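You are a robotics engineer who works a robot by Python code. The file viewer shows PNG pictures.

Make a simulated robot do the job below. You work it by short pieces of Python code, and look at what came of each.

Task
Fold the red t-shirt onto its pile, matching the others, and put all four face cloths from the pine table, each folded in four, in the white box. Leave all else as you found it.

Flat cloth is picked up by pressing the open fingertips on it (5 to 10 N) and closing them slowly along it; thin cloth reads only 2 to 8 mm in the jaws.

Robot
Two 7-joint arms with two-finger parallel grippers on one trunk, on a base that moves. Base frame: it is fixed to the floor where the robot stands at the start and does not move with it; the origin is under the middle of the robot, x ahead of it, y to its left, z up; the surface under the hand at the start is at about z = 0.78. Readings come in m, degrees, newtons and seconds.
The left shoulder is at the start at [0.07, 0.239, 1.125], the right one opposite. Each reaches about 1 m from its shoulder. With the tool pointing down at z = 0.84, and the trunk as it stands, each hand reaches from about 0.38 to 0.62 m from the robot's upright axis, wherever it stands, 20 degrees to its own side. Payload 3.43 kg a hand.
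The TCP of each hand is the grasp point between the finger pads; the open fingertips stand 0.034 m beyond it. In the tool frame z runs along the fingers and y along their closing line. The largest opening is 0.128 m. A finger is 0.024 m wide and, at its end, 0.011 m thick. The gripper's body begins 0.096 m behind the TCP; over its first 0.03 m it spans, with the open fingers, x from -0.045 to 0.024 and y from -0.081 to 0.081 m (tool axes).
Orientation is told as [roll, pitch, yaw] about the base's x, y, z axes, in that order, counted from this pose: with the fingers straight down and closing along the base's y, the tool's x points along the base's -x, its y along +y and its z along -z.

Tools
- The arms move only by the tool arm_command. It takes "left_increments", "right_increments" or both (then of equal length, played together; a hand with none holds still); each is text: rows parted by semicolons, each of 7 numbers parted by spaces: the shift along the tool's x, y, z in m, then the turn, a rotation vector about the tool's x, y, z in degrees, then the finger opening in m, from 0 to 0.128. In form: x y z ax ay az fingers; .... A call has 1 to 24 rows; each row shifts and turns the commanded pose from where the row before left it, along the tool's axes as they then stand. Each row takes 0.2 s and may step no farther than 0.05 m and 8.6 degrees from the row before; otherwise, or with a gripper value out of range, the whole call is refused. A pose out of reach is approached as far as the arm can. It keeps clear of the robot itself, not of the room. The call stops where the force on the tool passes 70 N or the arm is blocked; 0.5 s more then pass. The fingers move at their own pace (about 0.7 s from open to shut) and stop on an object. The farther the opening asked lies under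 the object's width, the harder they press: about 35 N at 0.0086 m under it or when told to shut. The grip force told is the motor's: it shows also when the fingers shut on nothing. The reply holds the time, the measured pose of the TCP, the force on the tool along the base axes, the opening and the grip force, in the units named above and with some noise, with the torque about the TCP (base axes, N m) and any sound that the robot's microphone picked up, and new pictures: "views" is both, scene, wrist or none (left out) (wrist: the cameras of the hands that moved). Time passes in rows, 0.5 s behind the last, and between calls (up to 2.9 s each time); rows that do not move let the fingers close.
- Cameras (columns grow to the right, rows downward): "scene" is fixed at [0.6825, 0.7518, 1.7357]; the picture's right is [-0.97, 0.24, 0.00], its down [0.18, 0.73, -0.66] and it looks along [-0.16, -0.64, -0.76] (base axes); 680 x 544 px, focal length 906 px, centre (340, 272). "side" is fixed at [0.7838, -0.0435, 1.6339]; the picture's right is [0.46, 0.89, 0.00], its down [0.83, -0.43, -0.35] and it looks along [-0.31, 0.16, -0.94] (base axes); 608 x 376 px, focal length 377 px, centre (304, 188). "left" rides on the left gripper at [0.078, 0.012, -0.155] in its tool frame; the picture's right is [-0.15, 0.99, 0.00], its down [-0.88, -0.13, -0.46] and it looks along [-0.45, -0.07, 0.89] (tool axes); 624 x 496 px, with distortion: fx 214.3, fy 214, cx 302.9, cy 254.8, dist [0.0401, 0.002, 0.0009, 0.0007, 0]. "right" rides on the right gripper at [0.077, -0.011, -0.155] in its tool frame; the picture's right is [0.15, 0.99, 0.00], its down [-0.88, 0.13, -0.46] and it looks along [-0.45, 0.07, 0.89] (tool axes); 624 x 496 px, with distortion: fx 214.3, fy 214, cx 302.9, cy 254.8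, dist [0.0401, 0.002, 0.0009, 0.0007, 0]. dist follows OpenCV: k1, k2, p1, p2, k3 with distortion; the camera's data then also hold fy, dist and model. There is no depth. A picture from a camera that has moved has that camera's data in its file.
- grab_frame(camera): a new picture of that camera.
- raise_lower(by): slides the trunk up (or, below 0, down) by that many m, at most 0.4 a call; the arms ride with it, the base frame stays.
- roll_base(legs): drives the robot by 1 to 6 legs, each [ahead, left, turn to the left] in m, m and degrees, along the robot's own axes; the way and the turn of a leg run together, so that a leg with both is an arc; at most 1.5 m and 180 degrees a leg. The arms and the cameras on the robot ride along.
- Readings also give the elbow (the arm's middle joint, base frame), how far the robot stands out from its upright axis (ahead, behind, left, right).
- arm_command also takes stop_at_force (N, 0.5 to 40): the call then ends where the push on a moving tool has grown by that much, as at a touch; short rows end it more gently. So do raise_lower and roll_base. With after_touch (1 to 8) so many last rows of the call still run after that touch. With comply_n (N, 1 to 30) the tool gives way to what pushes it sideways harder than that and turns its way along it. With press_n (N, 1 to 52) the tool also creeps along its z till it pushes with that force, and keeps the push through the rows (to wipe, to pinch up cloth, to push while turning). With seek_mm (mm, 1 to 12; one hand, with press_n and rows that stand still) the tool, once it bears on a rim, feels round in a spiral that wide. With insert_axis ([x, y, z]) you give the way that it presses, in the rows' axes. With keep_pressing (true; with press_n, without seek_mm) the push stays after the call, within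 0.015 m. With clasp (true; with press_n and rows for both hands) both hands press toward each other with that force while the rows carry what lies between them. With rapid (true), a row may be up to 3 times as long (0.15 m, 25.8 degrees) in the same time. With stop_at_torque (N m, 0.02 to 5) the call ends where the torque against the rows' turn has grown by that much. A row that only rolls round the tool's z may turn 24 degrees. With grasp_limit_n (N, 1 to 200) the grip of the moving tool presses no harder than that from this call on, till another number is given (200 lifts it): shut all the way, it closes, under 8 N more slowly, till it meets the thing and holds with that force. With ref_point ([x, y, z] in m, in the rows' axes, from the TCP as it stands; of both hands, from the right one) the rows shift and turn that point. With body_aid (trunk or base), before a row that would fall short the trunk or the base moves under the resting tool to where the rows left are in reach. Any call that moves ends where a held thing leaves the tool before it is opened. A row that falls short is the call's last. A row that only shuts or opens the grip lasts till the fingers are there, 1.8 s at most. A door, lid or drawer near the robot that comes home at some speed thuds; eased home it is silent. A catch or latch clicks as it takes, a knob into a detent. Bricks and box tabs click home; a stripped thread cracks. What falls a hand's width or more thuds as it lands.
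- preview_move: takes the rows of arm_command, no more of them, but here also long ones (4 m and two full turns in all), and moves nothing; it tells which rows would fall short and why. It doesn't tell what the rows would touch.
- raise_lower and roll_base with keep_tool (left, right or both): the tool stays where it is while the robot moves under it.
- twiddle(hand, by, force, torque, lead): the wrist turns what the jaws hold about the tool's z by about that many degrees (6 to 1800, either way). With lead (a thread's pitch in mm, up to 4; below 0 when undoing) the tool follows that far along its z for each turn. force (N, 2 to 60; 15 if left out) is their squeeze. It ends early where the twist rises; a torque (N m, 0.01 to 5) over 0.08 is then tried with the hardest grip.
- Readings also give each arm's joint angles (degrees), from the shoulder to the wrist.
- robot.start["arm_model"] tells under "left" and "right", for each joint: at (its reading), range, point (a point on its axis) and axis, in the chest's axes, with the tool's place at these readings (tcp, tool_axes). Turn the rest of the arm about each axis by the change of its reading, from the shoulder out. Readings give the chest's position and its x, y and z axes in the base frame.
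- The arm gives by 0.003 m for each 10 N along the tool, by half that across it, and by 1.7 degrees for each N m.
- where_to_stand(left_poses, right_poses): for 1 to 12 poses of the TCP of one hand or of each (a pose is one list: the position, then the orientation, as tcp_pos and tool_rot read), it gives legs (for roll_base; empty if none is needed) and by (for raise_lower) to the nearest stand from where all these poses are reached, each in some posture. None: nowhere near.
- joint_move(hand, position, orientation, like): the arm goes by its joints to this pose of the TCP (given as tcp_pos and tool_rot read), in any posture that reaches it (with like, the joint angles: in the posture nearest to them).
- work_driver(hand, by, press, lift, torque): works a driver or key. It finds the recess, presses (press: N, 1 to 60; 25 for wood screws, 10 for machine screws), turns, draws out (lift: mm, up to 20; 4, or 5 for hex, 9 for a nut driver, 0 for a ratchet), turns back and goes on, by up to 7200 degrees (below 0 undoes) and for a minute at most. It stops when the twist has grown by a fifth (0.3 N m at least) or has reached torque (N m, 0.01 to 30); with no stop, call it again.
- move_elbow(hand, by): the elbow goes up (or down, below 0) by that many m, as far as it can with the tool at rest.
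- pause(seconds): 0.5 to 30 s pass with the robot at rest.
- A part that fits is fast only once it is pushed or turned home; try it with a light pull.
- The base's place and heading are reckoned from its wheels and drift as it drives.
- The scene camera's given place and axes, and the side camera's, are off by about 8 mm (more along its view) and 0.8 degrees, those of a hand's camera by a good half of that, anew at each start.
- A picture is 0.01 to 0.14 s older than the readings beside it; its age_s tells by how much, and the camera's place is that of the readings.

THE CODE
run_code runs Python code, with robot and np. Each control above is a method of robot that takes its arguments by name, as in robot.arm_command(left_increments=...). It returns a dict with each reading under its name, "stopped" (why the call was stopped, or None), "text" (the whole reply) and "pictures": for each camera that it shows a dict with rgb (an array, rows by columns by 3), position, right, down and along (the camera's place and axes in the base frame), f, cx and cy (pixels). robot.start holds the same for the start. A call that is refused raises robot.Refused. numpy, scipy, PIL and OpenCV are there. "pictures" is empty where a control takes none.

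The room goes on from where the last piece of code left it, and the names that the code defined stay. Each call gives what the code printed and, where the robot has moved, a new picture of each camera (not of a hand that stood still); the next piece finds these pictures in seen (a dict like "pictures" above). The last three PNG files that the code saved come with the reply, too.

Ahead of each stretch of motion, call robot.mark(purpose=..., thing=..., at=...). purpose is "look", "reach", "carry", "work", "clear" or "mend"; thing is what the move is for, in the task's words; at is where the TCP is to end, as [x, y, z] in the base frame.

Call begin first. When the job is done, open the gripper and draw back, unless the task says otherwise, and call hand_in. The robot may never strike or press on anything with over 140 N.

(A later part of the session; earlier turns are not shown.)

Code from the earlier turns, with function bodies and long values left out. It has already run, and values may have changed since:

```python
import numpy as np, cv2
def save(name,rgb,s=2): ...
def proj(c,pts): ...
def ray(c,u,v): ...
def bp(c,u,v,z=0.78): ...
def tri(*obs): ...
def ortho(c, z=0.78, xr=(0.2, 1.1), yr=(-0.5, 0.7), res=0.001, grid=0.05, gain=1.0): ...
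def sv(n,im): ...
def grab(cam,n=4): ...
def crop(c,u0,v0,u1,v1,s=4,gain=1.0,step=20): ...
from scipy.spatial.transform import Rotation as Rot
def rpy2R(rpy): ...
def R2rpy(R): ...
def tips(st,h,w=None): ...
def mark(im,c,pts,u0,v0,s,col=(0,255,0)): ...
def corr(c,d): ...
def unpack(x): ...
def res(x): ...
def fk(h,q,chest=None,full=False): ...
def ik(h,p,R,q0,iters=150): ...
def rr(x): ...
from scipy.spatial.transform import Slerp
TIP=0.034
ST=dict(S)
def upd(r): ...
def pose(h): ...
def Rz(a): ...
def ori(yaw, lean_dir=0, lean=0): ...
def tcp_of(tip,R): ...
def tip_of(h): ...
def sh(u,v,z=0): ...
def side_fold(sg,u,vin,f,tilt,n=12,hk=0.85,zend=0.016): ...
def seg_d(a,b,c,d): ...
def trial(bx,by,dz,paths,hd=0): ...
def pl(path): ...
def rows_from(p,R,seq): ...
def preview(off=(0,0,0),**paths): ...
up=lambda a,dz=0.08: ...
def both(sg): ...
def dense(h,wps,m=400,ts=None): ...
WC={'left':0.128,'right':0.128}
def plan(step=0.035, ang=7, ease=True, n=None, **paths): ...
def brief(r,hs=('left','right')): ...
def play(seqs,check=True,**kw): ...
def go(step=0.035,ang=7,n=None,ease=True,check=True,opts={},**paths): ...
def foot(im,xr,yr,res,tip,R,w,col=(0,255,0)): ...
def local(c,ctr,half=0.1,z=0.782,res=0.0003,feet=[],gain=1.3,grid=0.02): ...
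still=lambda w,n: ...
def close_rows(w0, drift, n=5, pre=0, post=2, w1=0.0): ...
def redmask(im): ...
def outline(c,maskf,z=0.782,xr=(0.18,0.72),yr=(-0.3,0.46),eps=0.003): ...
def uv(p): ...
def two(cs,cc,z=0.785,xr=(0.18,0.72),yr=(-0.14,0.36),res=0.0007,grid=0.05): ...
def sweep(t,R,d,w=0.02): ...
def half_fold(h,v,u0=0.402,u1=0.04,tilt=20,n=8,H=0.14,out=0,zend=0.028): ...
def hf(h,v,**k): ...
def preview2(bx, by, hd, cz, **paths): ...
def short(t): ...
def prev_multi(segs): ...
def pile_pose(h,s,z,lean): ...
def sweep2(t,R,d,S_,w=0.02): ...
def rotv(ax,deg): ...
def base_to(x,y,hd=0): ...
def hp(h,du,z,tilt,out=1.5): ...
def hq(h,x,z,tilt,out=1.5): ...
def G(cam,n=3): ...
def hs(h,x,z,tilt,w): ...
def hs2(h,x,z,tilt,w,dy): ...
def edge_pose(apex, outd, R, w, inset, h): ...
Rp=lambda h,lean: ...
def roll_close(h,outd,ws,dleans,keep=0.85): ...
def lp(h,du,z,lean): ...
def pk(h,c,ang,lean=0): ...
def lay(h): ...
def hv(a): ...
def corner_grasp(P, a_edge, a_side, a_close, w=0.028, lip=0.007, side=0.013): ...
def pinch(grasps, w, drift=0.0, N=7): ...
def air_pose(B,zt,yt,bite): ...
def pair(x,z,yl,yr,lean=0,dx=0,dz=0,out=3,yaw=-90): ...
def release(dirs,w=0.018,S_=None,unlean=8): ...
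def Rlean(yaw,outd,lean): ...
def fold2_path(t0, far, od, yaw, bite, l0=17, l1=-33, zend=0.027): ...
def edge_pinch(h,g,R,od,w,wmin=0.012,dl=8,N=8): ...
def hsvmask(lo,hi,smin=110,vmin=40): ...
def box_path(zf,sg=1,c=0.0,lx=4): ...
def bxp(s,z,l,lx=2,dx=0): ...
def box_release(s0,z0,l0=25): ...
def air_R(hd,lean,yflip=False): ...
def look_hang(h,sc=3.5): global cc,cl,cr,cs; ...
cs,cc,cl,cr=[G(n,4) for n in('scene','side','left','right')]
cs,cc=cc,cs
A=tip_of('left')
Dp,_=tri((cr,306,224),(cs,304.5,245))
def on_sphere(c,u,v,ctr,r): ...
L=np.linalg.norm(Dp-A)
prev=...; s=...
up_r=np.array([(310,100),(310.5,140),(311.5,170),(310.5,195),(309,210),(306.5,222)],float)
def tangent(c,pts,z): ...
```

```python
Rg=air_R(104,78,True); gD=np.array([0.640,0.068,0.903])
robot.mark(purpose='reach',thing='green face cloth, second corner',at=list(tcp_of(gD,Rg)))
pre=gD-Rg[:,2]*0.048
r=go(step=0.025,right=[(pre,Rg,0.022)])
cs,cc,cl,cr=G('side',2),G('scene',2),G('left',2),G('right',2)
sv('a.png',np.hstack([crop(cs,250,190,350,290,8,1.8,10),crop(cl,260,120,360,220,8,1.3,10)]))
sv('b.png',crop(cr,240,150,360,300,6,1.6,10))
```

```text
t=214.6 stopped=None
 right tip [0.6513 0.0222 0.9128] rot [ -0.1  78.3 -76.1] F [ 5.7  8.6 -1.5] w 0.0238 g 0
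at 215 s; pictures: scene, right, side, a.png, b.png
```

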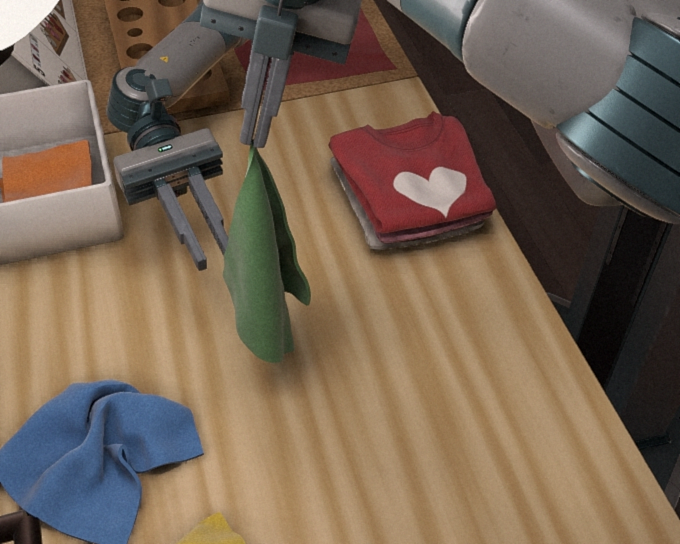

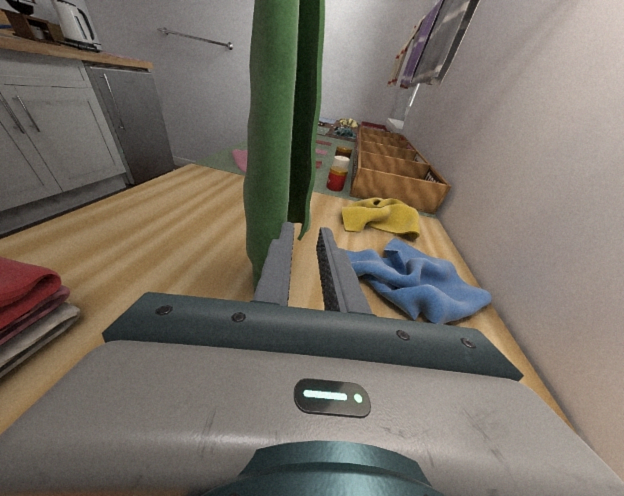

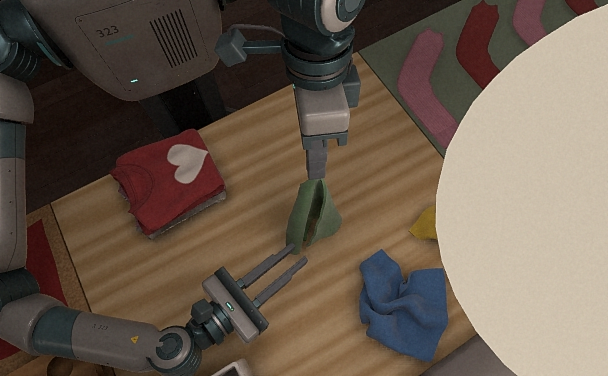

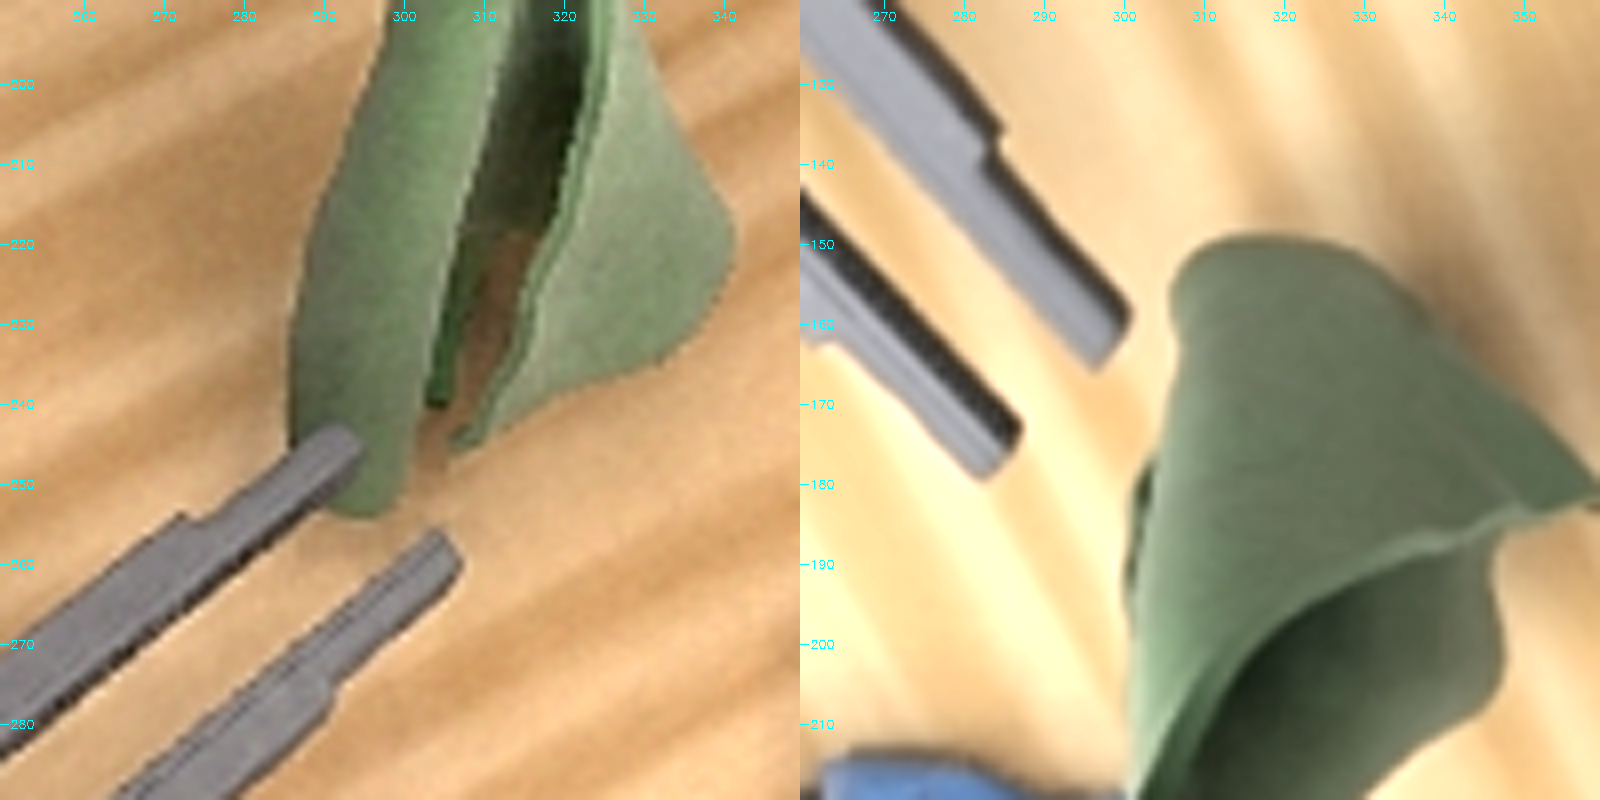

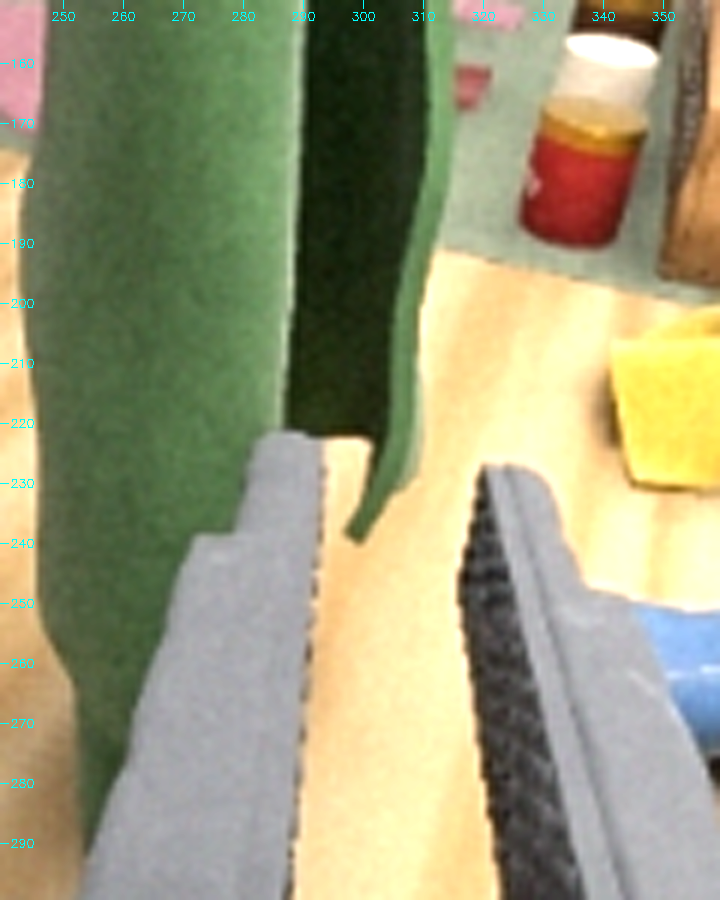

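```python
Dn,e=tri((cr,299,239),(cs,305.3,245.3)); t=tip_of('right'); R=pose('right')[1]; print(Dn,e,(Dn-t)@R)
g=gD+Rg[:,1]*0.0005
sq=plan(step=0.014,right=[(g,Rg,0.024)])['right']
sq+= [(sq[-1][0],Rg,w) for w in(0.012,0,0,0)]
r=play({'right':sq})
cs,cc,cl,cr=G('side',2),G('scene',2),G('left',2),G('right',2)
sv('a.png',np.hstack([crop(cs,250,190,350,290,8,1.8,10),crop(cl,260,120,360,220,8,1.3,10)]))
sv('b.png',crop(cr,240,150,360,300,6,1.6,10))
```

```text
[0.6425 0.0406 0.8951] [0.0004221140490915678, 0.0004221140490918549] [-0.0133 -0.0041  0.0232]
t=217.8 stopped=None
 right tip [0.6406 0.0681 0.9029] rot [  0.3  77.6 -75.7] F [ 5.8  7.9 -2.1] w 0.0030 g 35
at 218 s; pictures: scene, right, side, a.png, b.png
```

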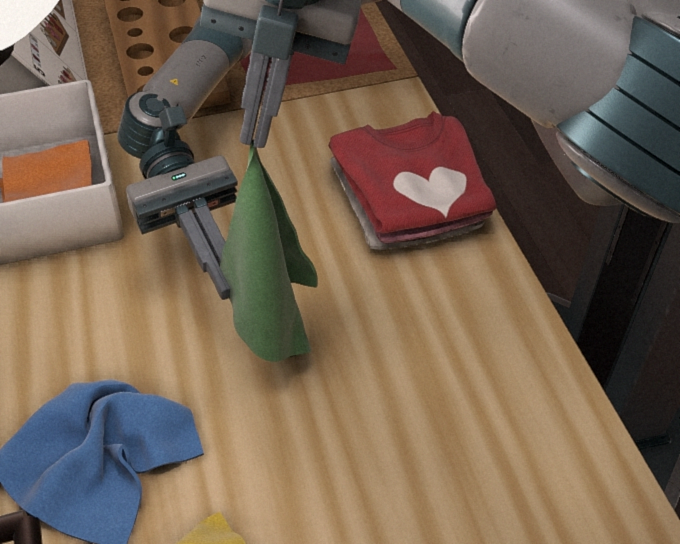

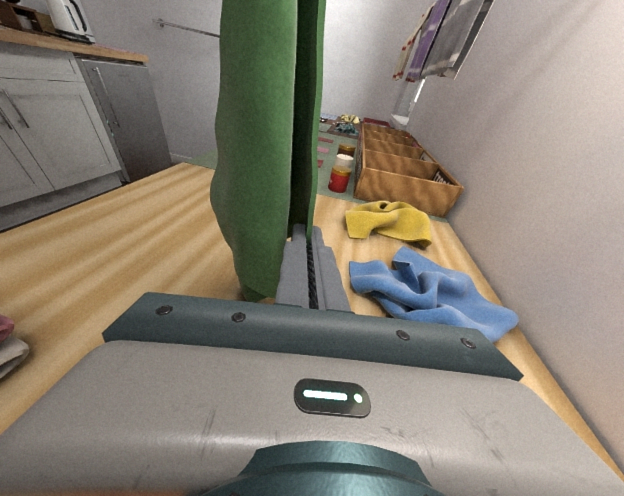

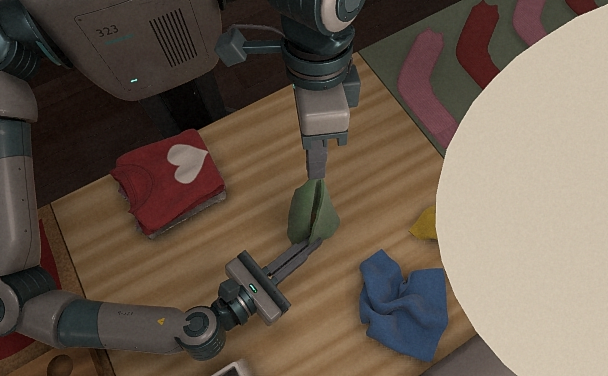

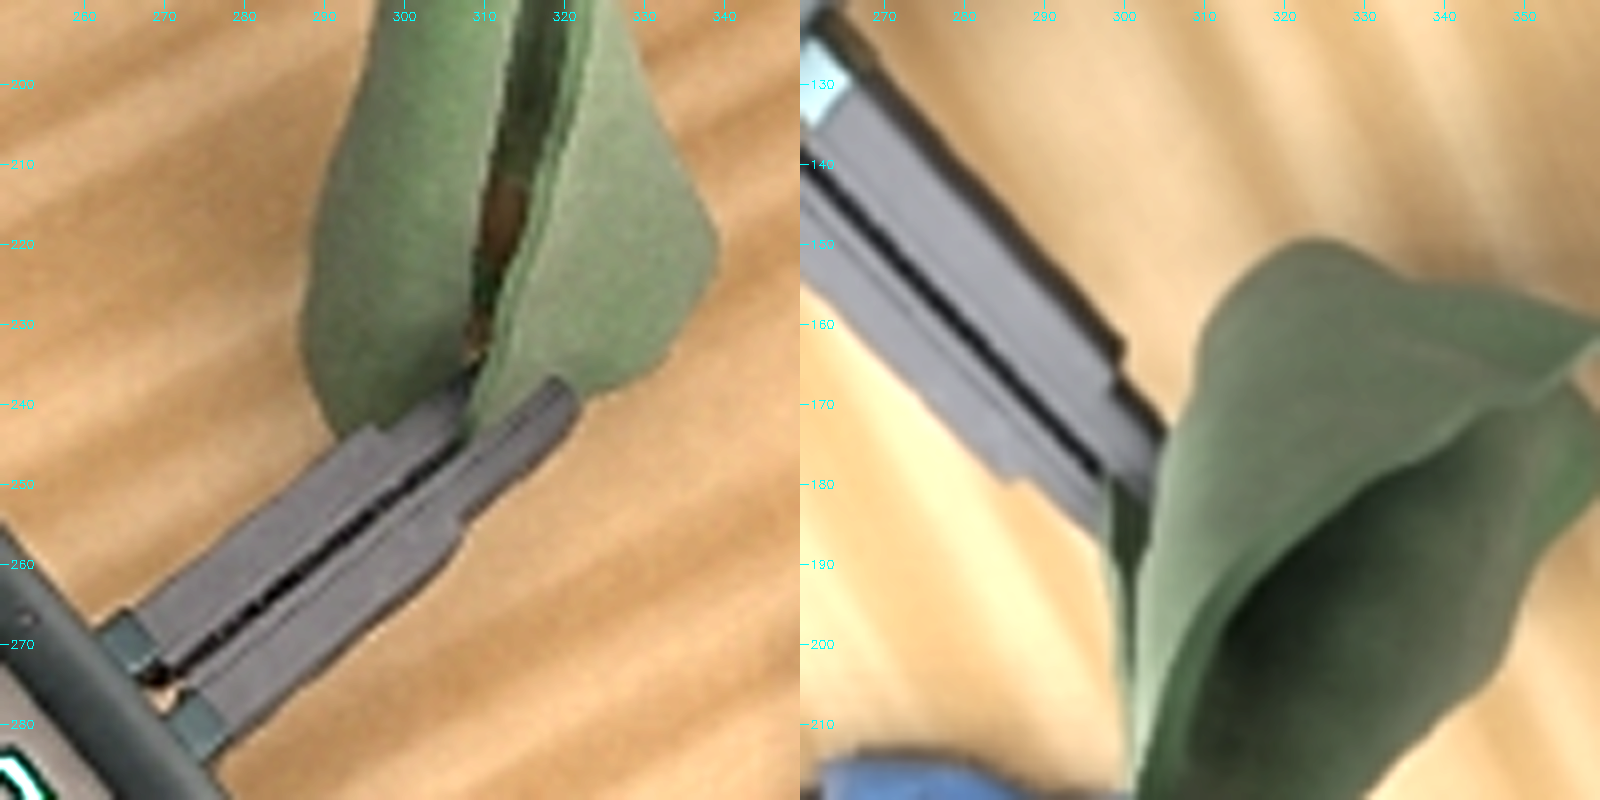

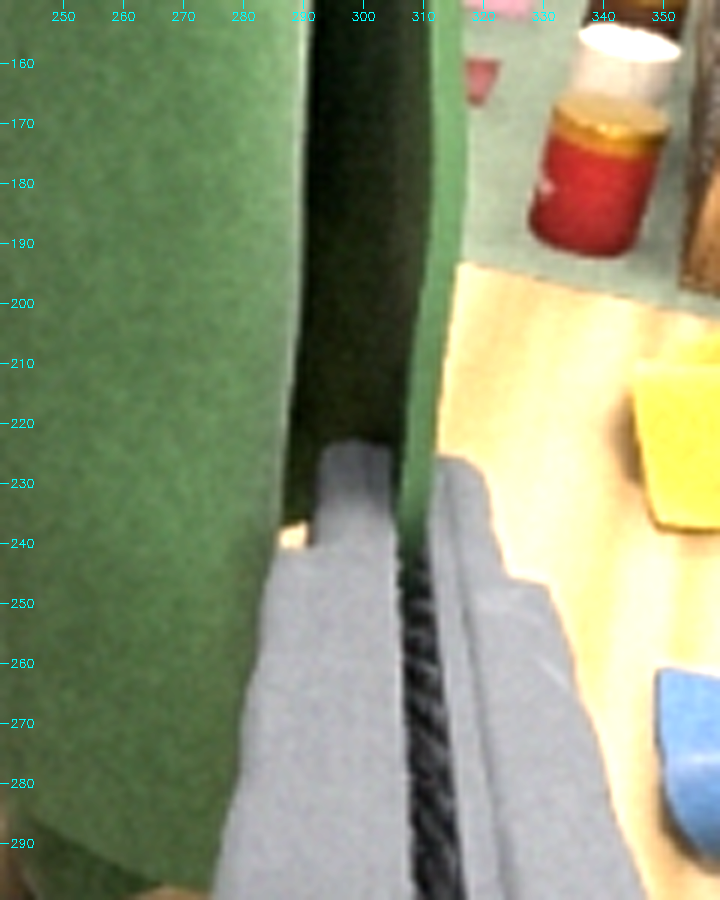

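```python
def pair2(x,z,yl,yr,lean=0,dx=0,dz=0,ol=3,orr=3,yaw=-90):
    Rl=rotv([0,1,0],lean)@ori(yaw,90,ol); Rr=rotv([0,1,0],lean)@ori(yaw,-90,orr)
    return (np.array([x,yl,z]),Rl,0),(np.array([x+dx,yr,z+dz]),Rr,0)
tl=tip_of('left'); tr=tip_of('right')
Lw=[];Rw=[]
for th,x,yl,zl,yawl,ld,ll,hd,lr in [(25,0.605,0.085,1.140,30,150,13,100,66),(48,0.615,0.10,1.140,-15,135,14,96,46),(70,0.645,0.112,1.105,-60,125,18,92,24)]:
    a=np.array([x,yl,zl]); d=0.232; ddx=0.035*(1-th/90); rr=np.sqrt(d*d-ddx*ddx)
    b=a+np.array([ddx,-rr*np.sin(np.radians(th)),-rr*np.cos(np.radians(th))])
    Lw.append((a,ori(yawl,ld,ll),0)); Rw.append((b,air_R(hd,lr,True),0))
l,r_=pair2(0.69,1.05,0.118,-0.116,lean=-12,dz=-0.014,ol=18)
Lw.append(l);Rw.append(r_)
sq=plan(step=0.03,ang=7.5,left=Lw,right=Rw)
print(len(sq['left']),[round(float(np.linalg.norm((a[0]+TIP*a[1][:,2])-(b[0]+TIP*b[1][:,2]))),3) for a,b in zip(sq['left'],sq['right'])])
```

```text
23 [0.239, 0.236, 0.234, 0.233, 0.232, 0.232, 0.231, 0.231, 0.23, 0.23, 0.231, 0.232, 0.233, 0.233, 0.232, 0.232, 0.232, 0.232, 0.232, 0.233, 0.233, 0.234, 0.234]
at 218 s; pictures: none, as the robot has not moved
```

```python
inc={h+'_increments':rows_from(*pose(h),s) for h,s in sq.items()}
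print(robot.preview_move(**inc)['text'])
robot.mark(purpose='work',thing='green face cloth, spread it by two corners',at=list(sq['left'][-1][0]))
r=play(sq)
cs,cc,cl,cr=G('side',2),G('scene',2),G('left',2),G('right',2)
```

```text
every row is in reach
t=224.1 stopped=stopped in row 14 (left hand): the held thing left the tool; the commanded pose is now the measured one
 left tip [0.6196 0.103  1.1371] rot [ -5.3 -14.1 -25.3] F [ 0.   0.1 -0.2] w 0.0000 g 23
 right tip [ 0.6338 -0.0825  0.9958] rot [ -0.4  40.8 -85. ] F [ 3.1  5.  -1. ] w 0.0030 g 35
at 225 s; pictures: scene, right, left, side
```

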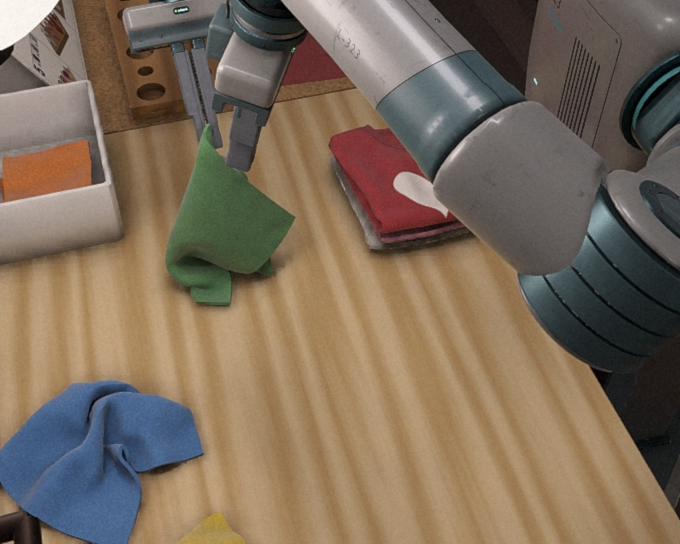

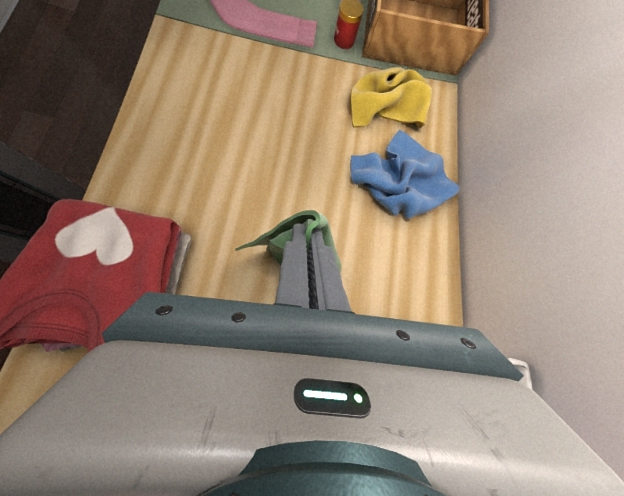

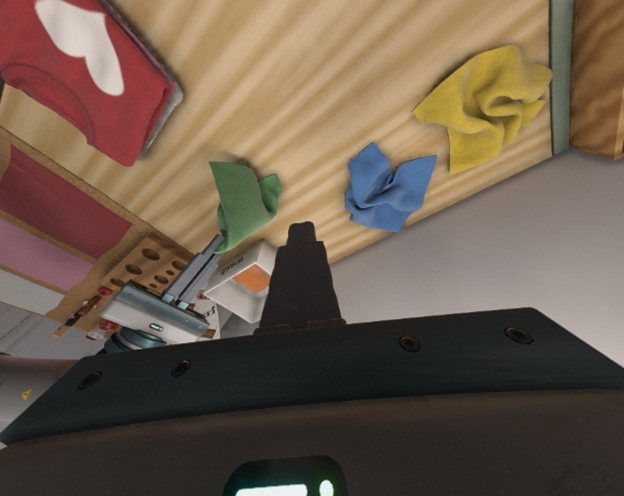

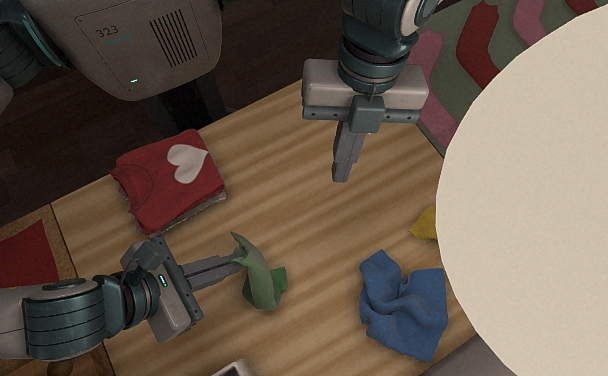

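```python
sv('a.png',np.hstack([crop(cc,150,110,310,320,4,1.4,20),cv2.copyMakeBorder(crop(cs,205,220,305,320,8,1.8,10),0,40,0,0,0)]))
sv('b.png',np.hstack([crop(cl,195,150,295,260,7,1.3,10),crop(cr,225,190,355,300,7,1.4,10)]))
print(tri((cc,295,217),(cs,232,233),(cl,209,162),(cr,236,249)))
print(tip_of('right'),ST['right_joint angles'],ST['left_joint angles'],ST["right joints allow a turn about the tool's z of"],ST["left joints allow a turn about the tool's z of"],ST['chest position'])
```

```text
(array([ 0.538 , -0.0804,  0.8572]), [0.0019296597981088165, 0.0036195474090615115, 0.0018879080271432397, 0.001569937484327754])
[ 0.6338 -0.0825  0.9958] [97.5, 40.8, -87.5, 106.2, -60.8, 60.4, -34.1] [123.8, 41.8, -90.9, 106.9, 115.1, -88.7, 41.7] [260.0, -140.0] [220.0, -160.0] [0.0713, -0.0565, 1.1196]
at 225 s; pictures: a.png, b.png
```

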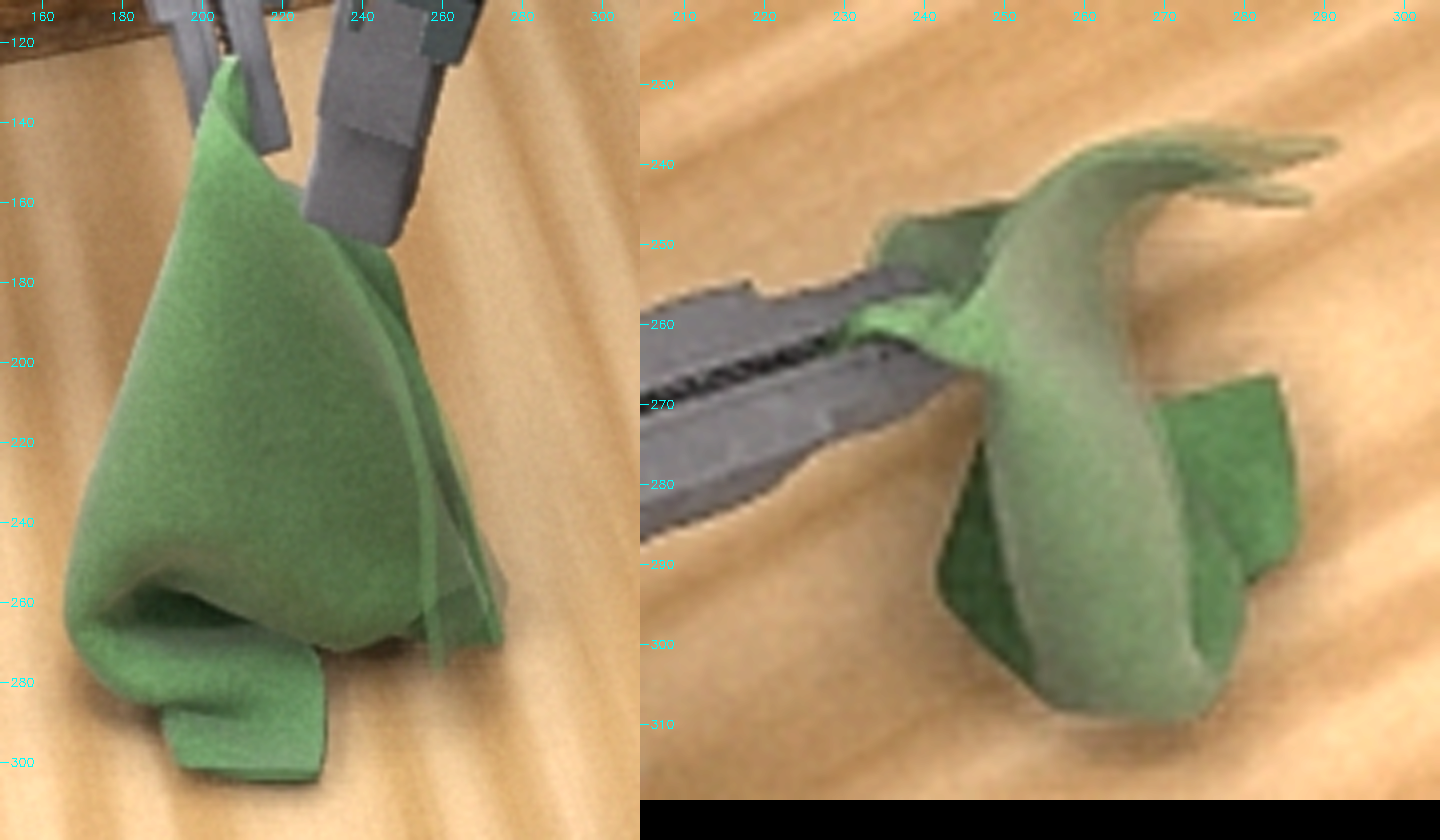

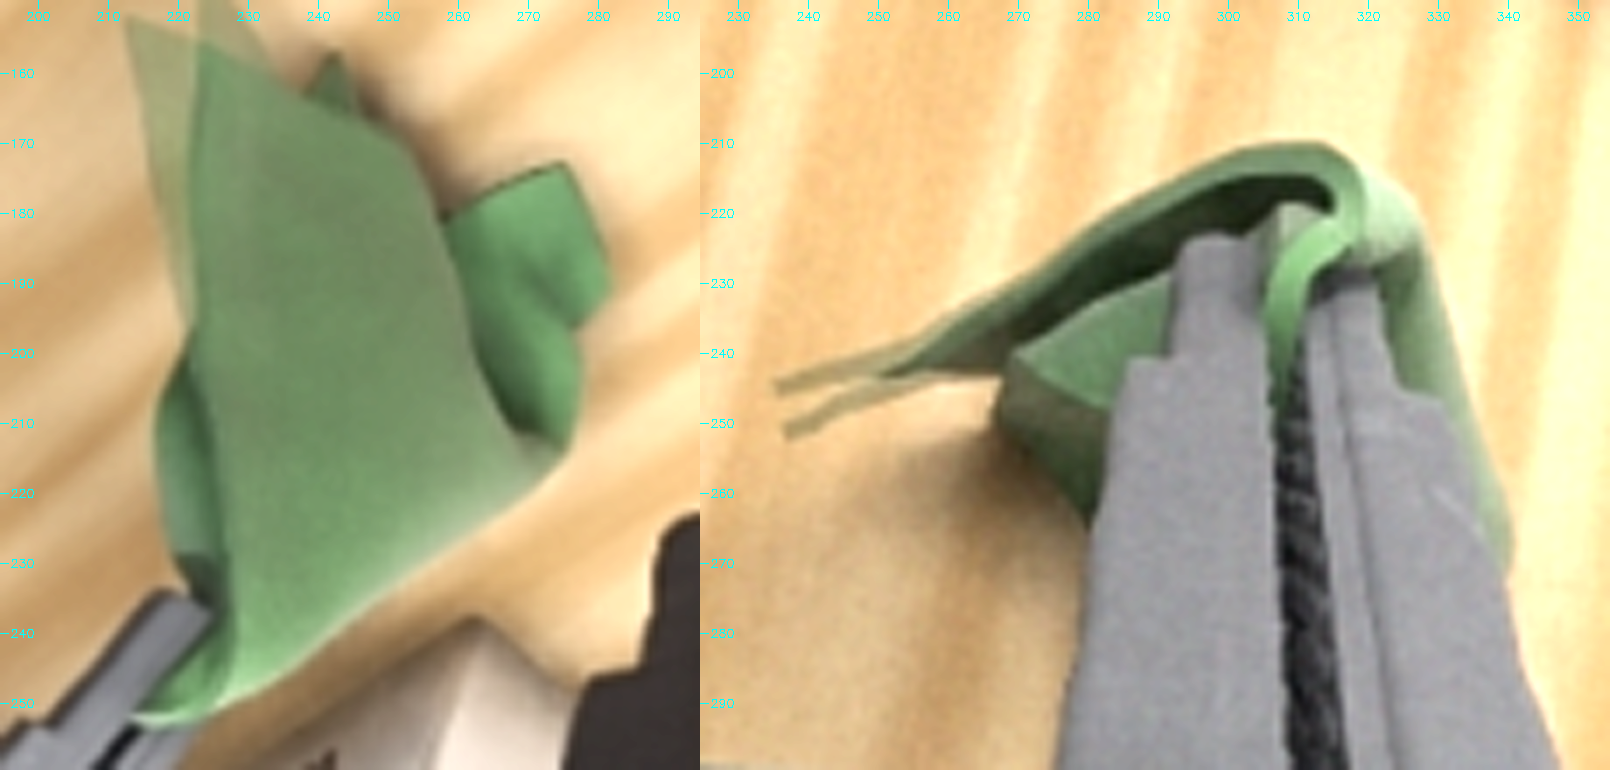

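```python
Rw=[(np.array([0.632,-0.082,1.06]),ori(-100,-100,22),0),(np.array([0.62,-0.08,1.135]),ori(-135,45,4),0)]
Lw=[(np.array([0.60,0.135,1.06]),air_R(-55,35,False),0.028),(np.array([0.585,0.12,0.935]),air_R(-78,70,False),0.028)]
sq=plan(step=0.03,ang=7,left=Lw,right=Rw)
inc={h+'_increments':rows_from(*pose(h),s) for h,s in sq.items()}
t=robot.preview_move(**inc)['text']; print(len(sq['left']),t)
if 'every row' in t:
    robot.mark(purpose='mend',thing='green face cloth, take the slipped corner again',at=list(sq['left'][-1][0]))
    r=play(sq); look_hang('right')
```

```text
13 every row is in reach
t=230.3 stopped=None
 left tip [0.5854 0.1192 0.9343] rot [  0.3 -70.1 -78.3] F [ 0.4 -1.1  1. ] w 0.0281 g 0
 right tip [ 0.6202 -0.0801  1.1344] rot [   0.2   -4.  -135. ] F [ 0.3  0.3 -0.2] w 0.0029 g 35
at 231 s; pictures: scene, right, left, side, a.png, b.png
```

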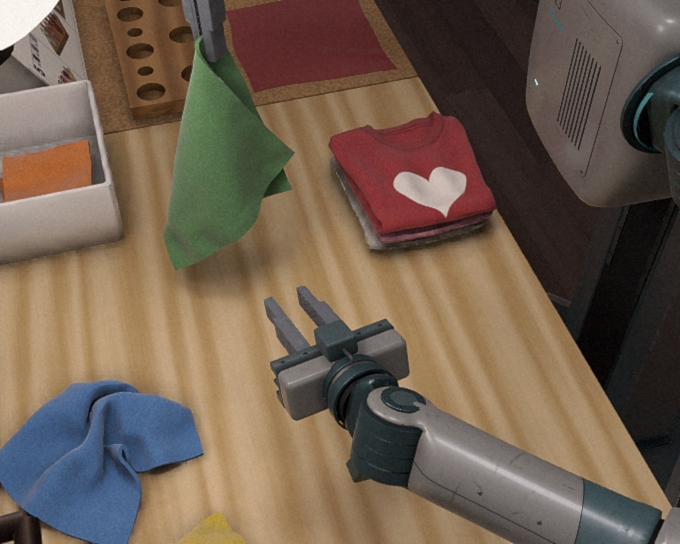

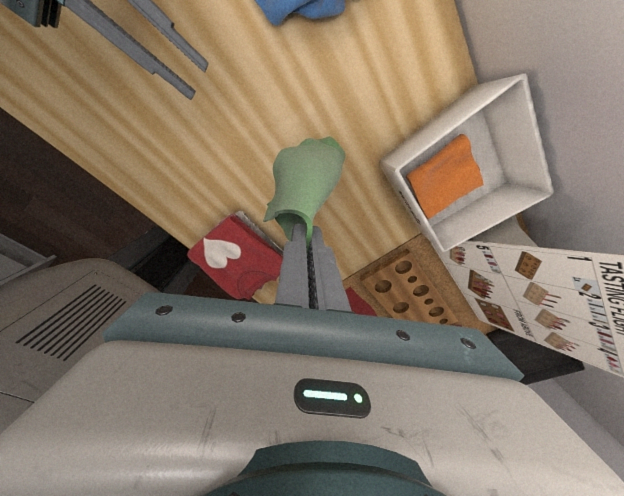

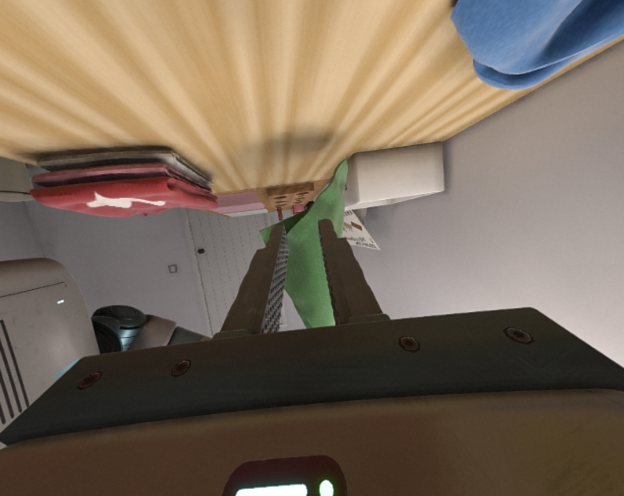

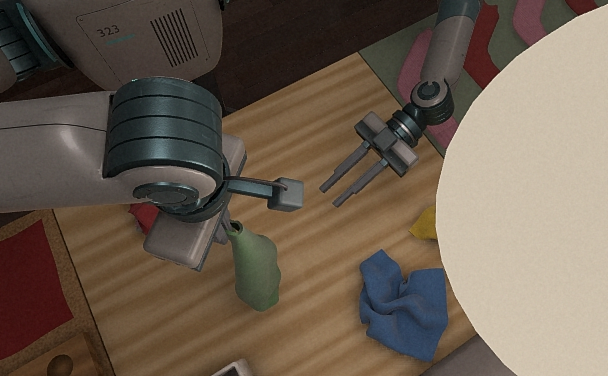

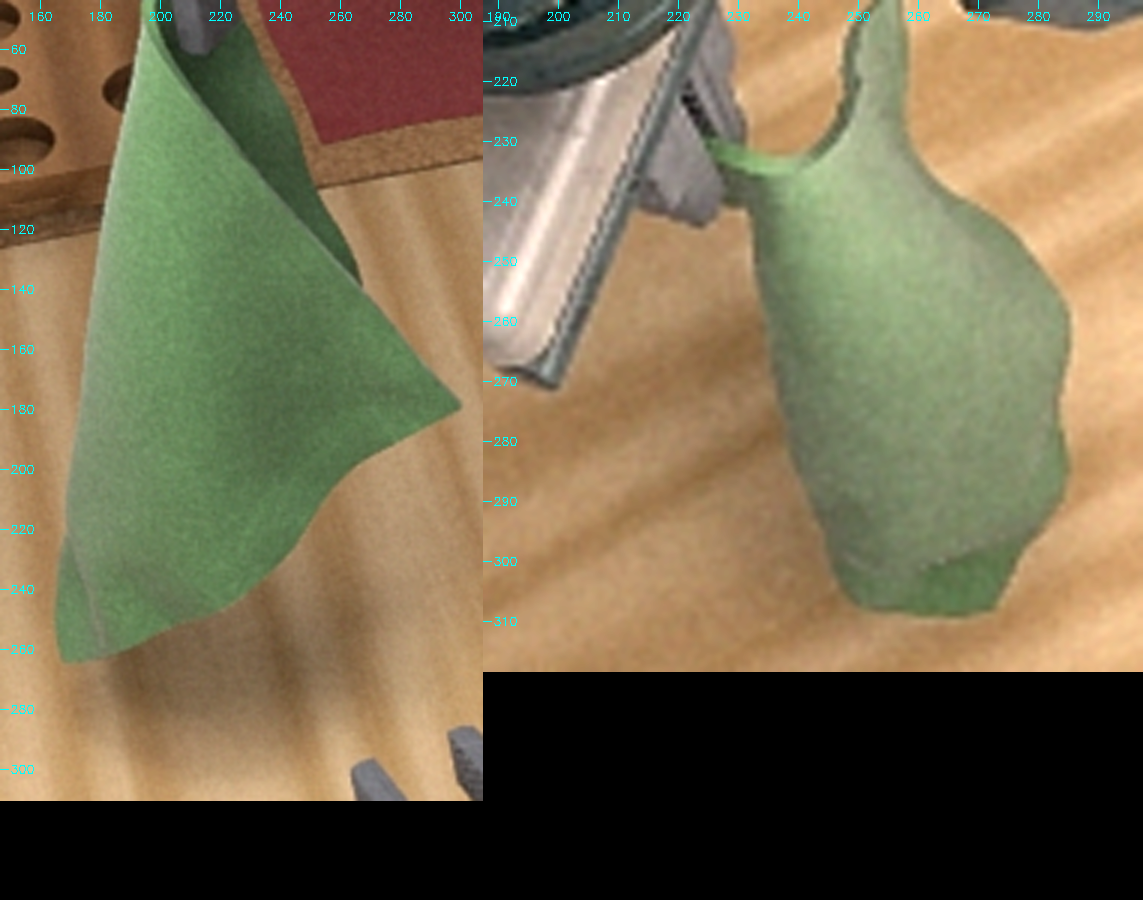

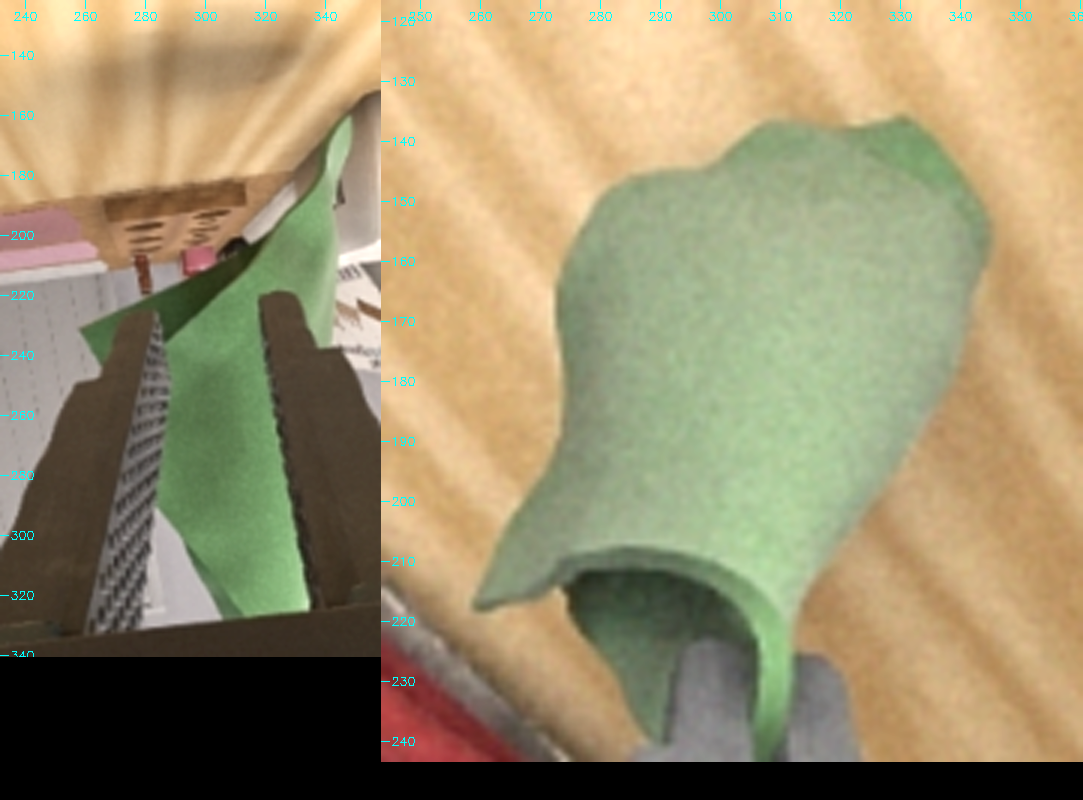

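```python
print(tri((cc,300,179),(cr,259.5,217.5)))
def gmask(c):
    h=cv2.cvtColor(c['rgb'],cv2.COLOR_RGB2HSV); return (h[...,0]>38)&(h[...,0]<80)&(h[...,1]>45)&(h[...,2]>25)
ims=[]
for i in range(6):
    c=G('scene',1); ims.append(crop(c,150,30,330,290,2,1.3,20))
sv('c.png',np.hstack(ims[::1][:4]))
look_hang('right')
```

```text
(array([ 0.5229, -0.0747,  0.9332]), [0.0061435813294203135, 0.006143581329420216])
at 235 s; pictures: c.png, a.png, b.png
```

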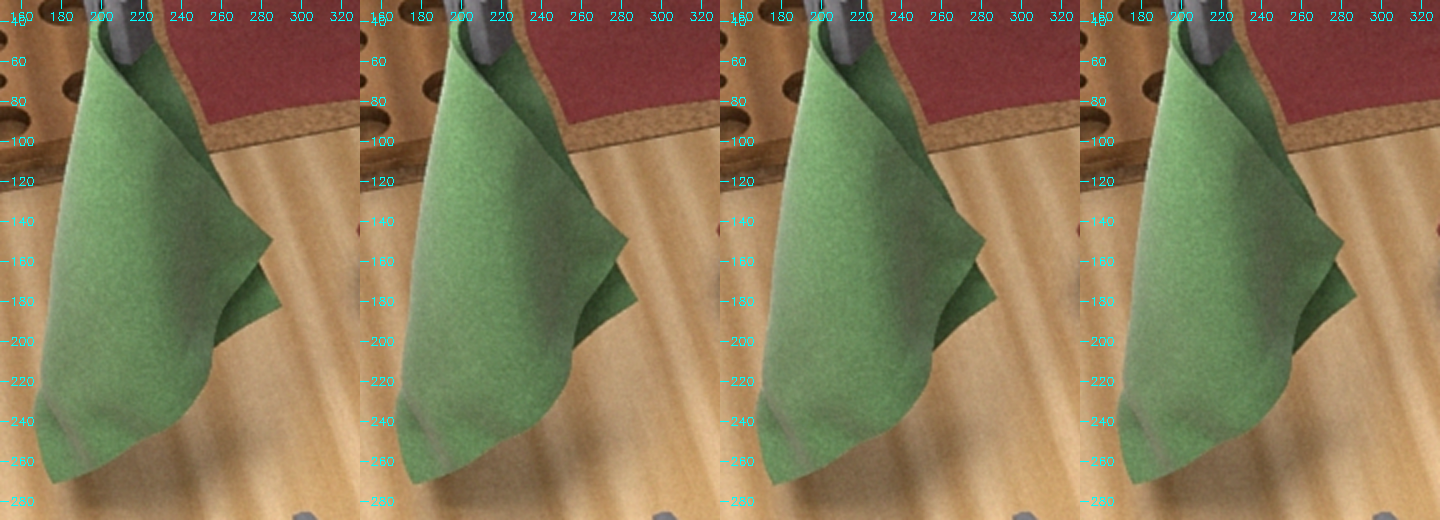

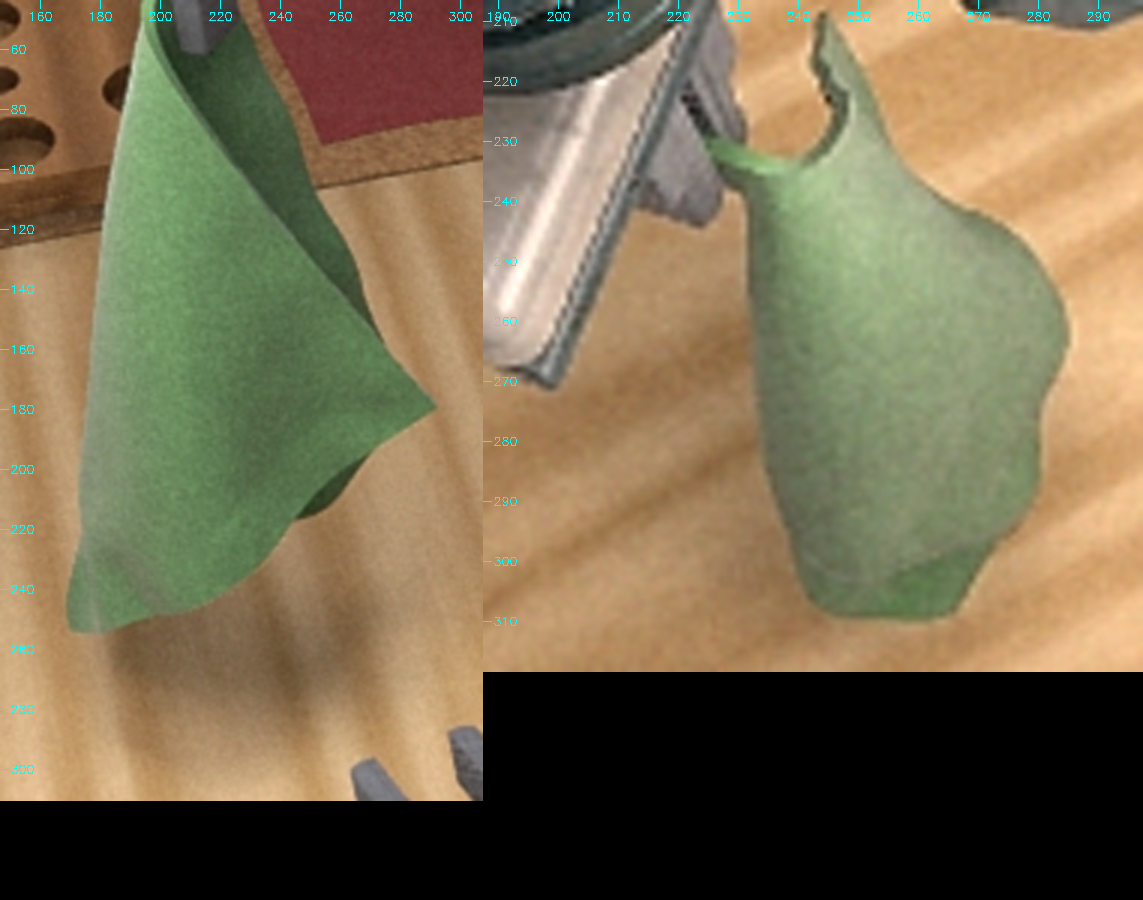

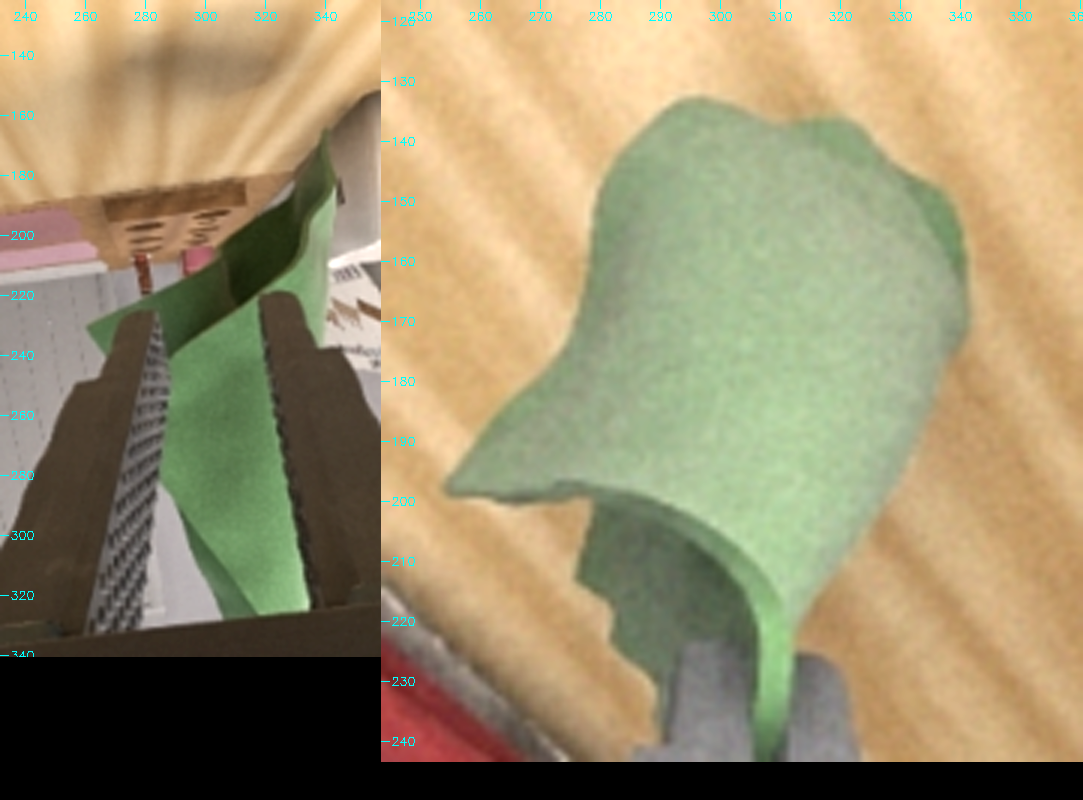

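```python
def smooth(h,tip,R,n,w=None):
    t0=tip_of(h); R0_=pose(h)[1]; sl=Slerp([0,1],Rot.from_matrix([R0_,R])); o=[]
    for i in range(1,n+1):
        f=i/n; f=f-np.sin(2*np.pi*f)/(2*np.pi)*0.85; Rr=sl(f).as_matrix(); fz=f**2.5
        t=t0+(np.asarray(tip)-t0)*np.array([f,f,fz]); o.append((tcp_of(t,Rr),Rr,WC[h] if w is None else w))
    return o
WC['left']=0.028
s=smooth('right',[0.612,-0.065,1.110],ori(-213,-33,4),18)
robot.mark(purpose='mend',thing='green face cloth, turn the free corner to the left hand',at=list(s[-1][0]))
r=play({'right':s}); upd(robot.pause(seconds=1.5)); look_hang('right')
```

```text
t=239.6 stopped=None
 right tip [ 0.6113 -0.065   1.1107] rot [ -0.1  -4.  147.3] F [ 0.6  0.3 -0.1] w 0.0029 g 35
at 241 s; pictures: scene, right, side, a.png, b.png
```

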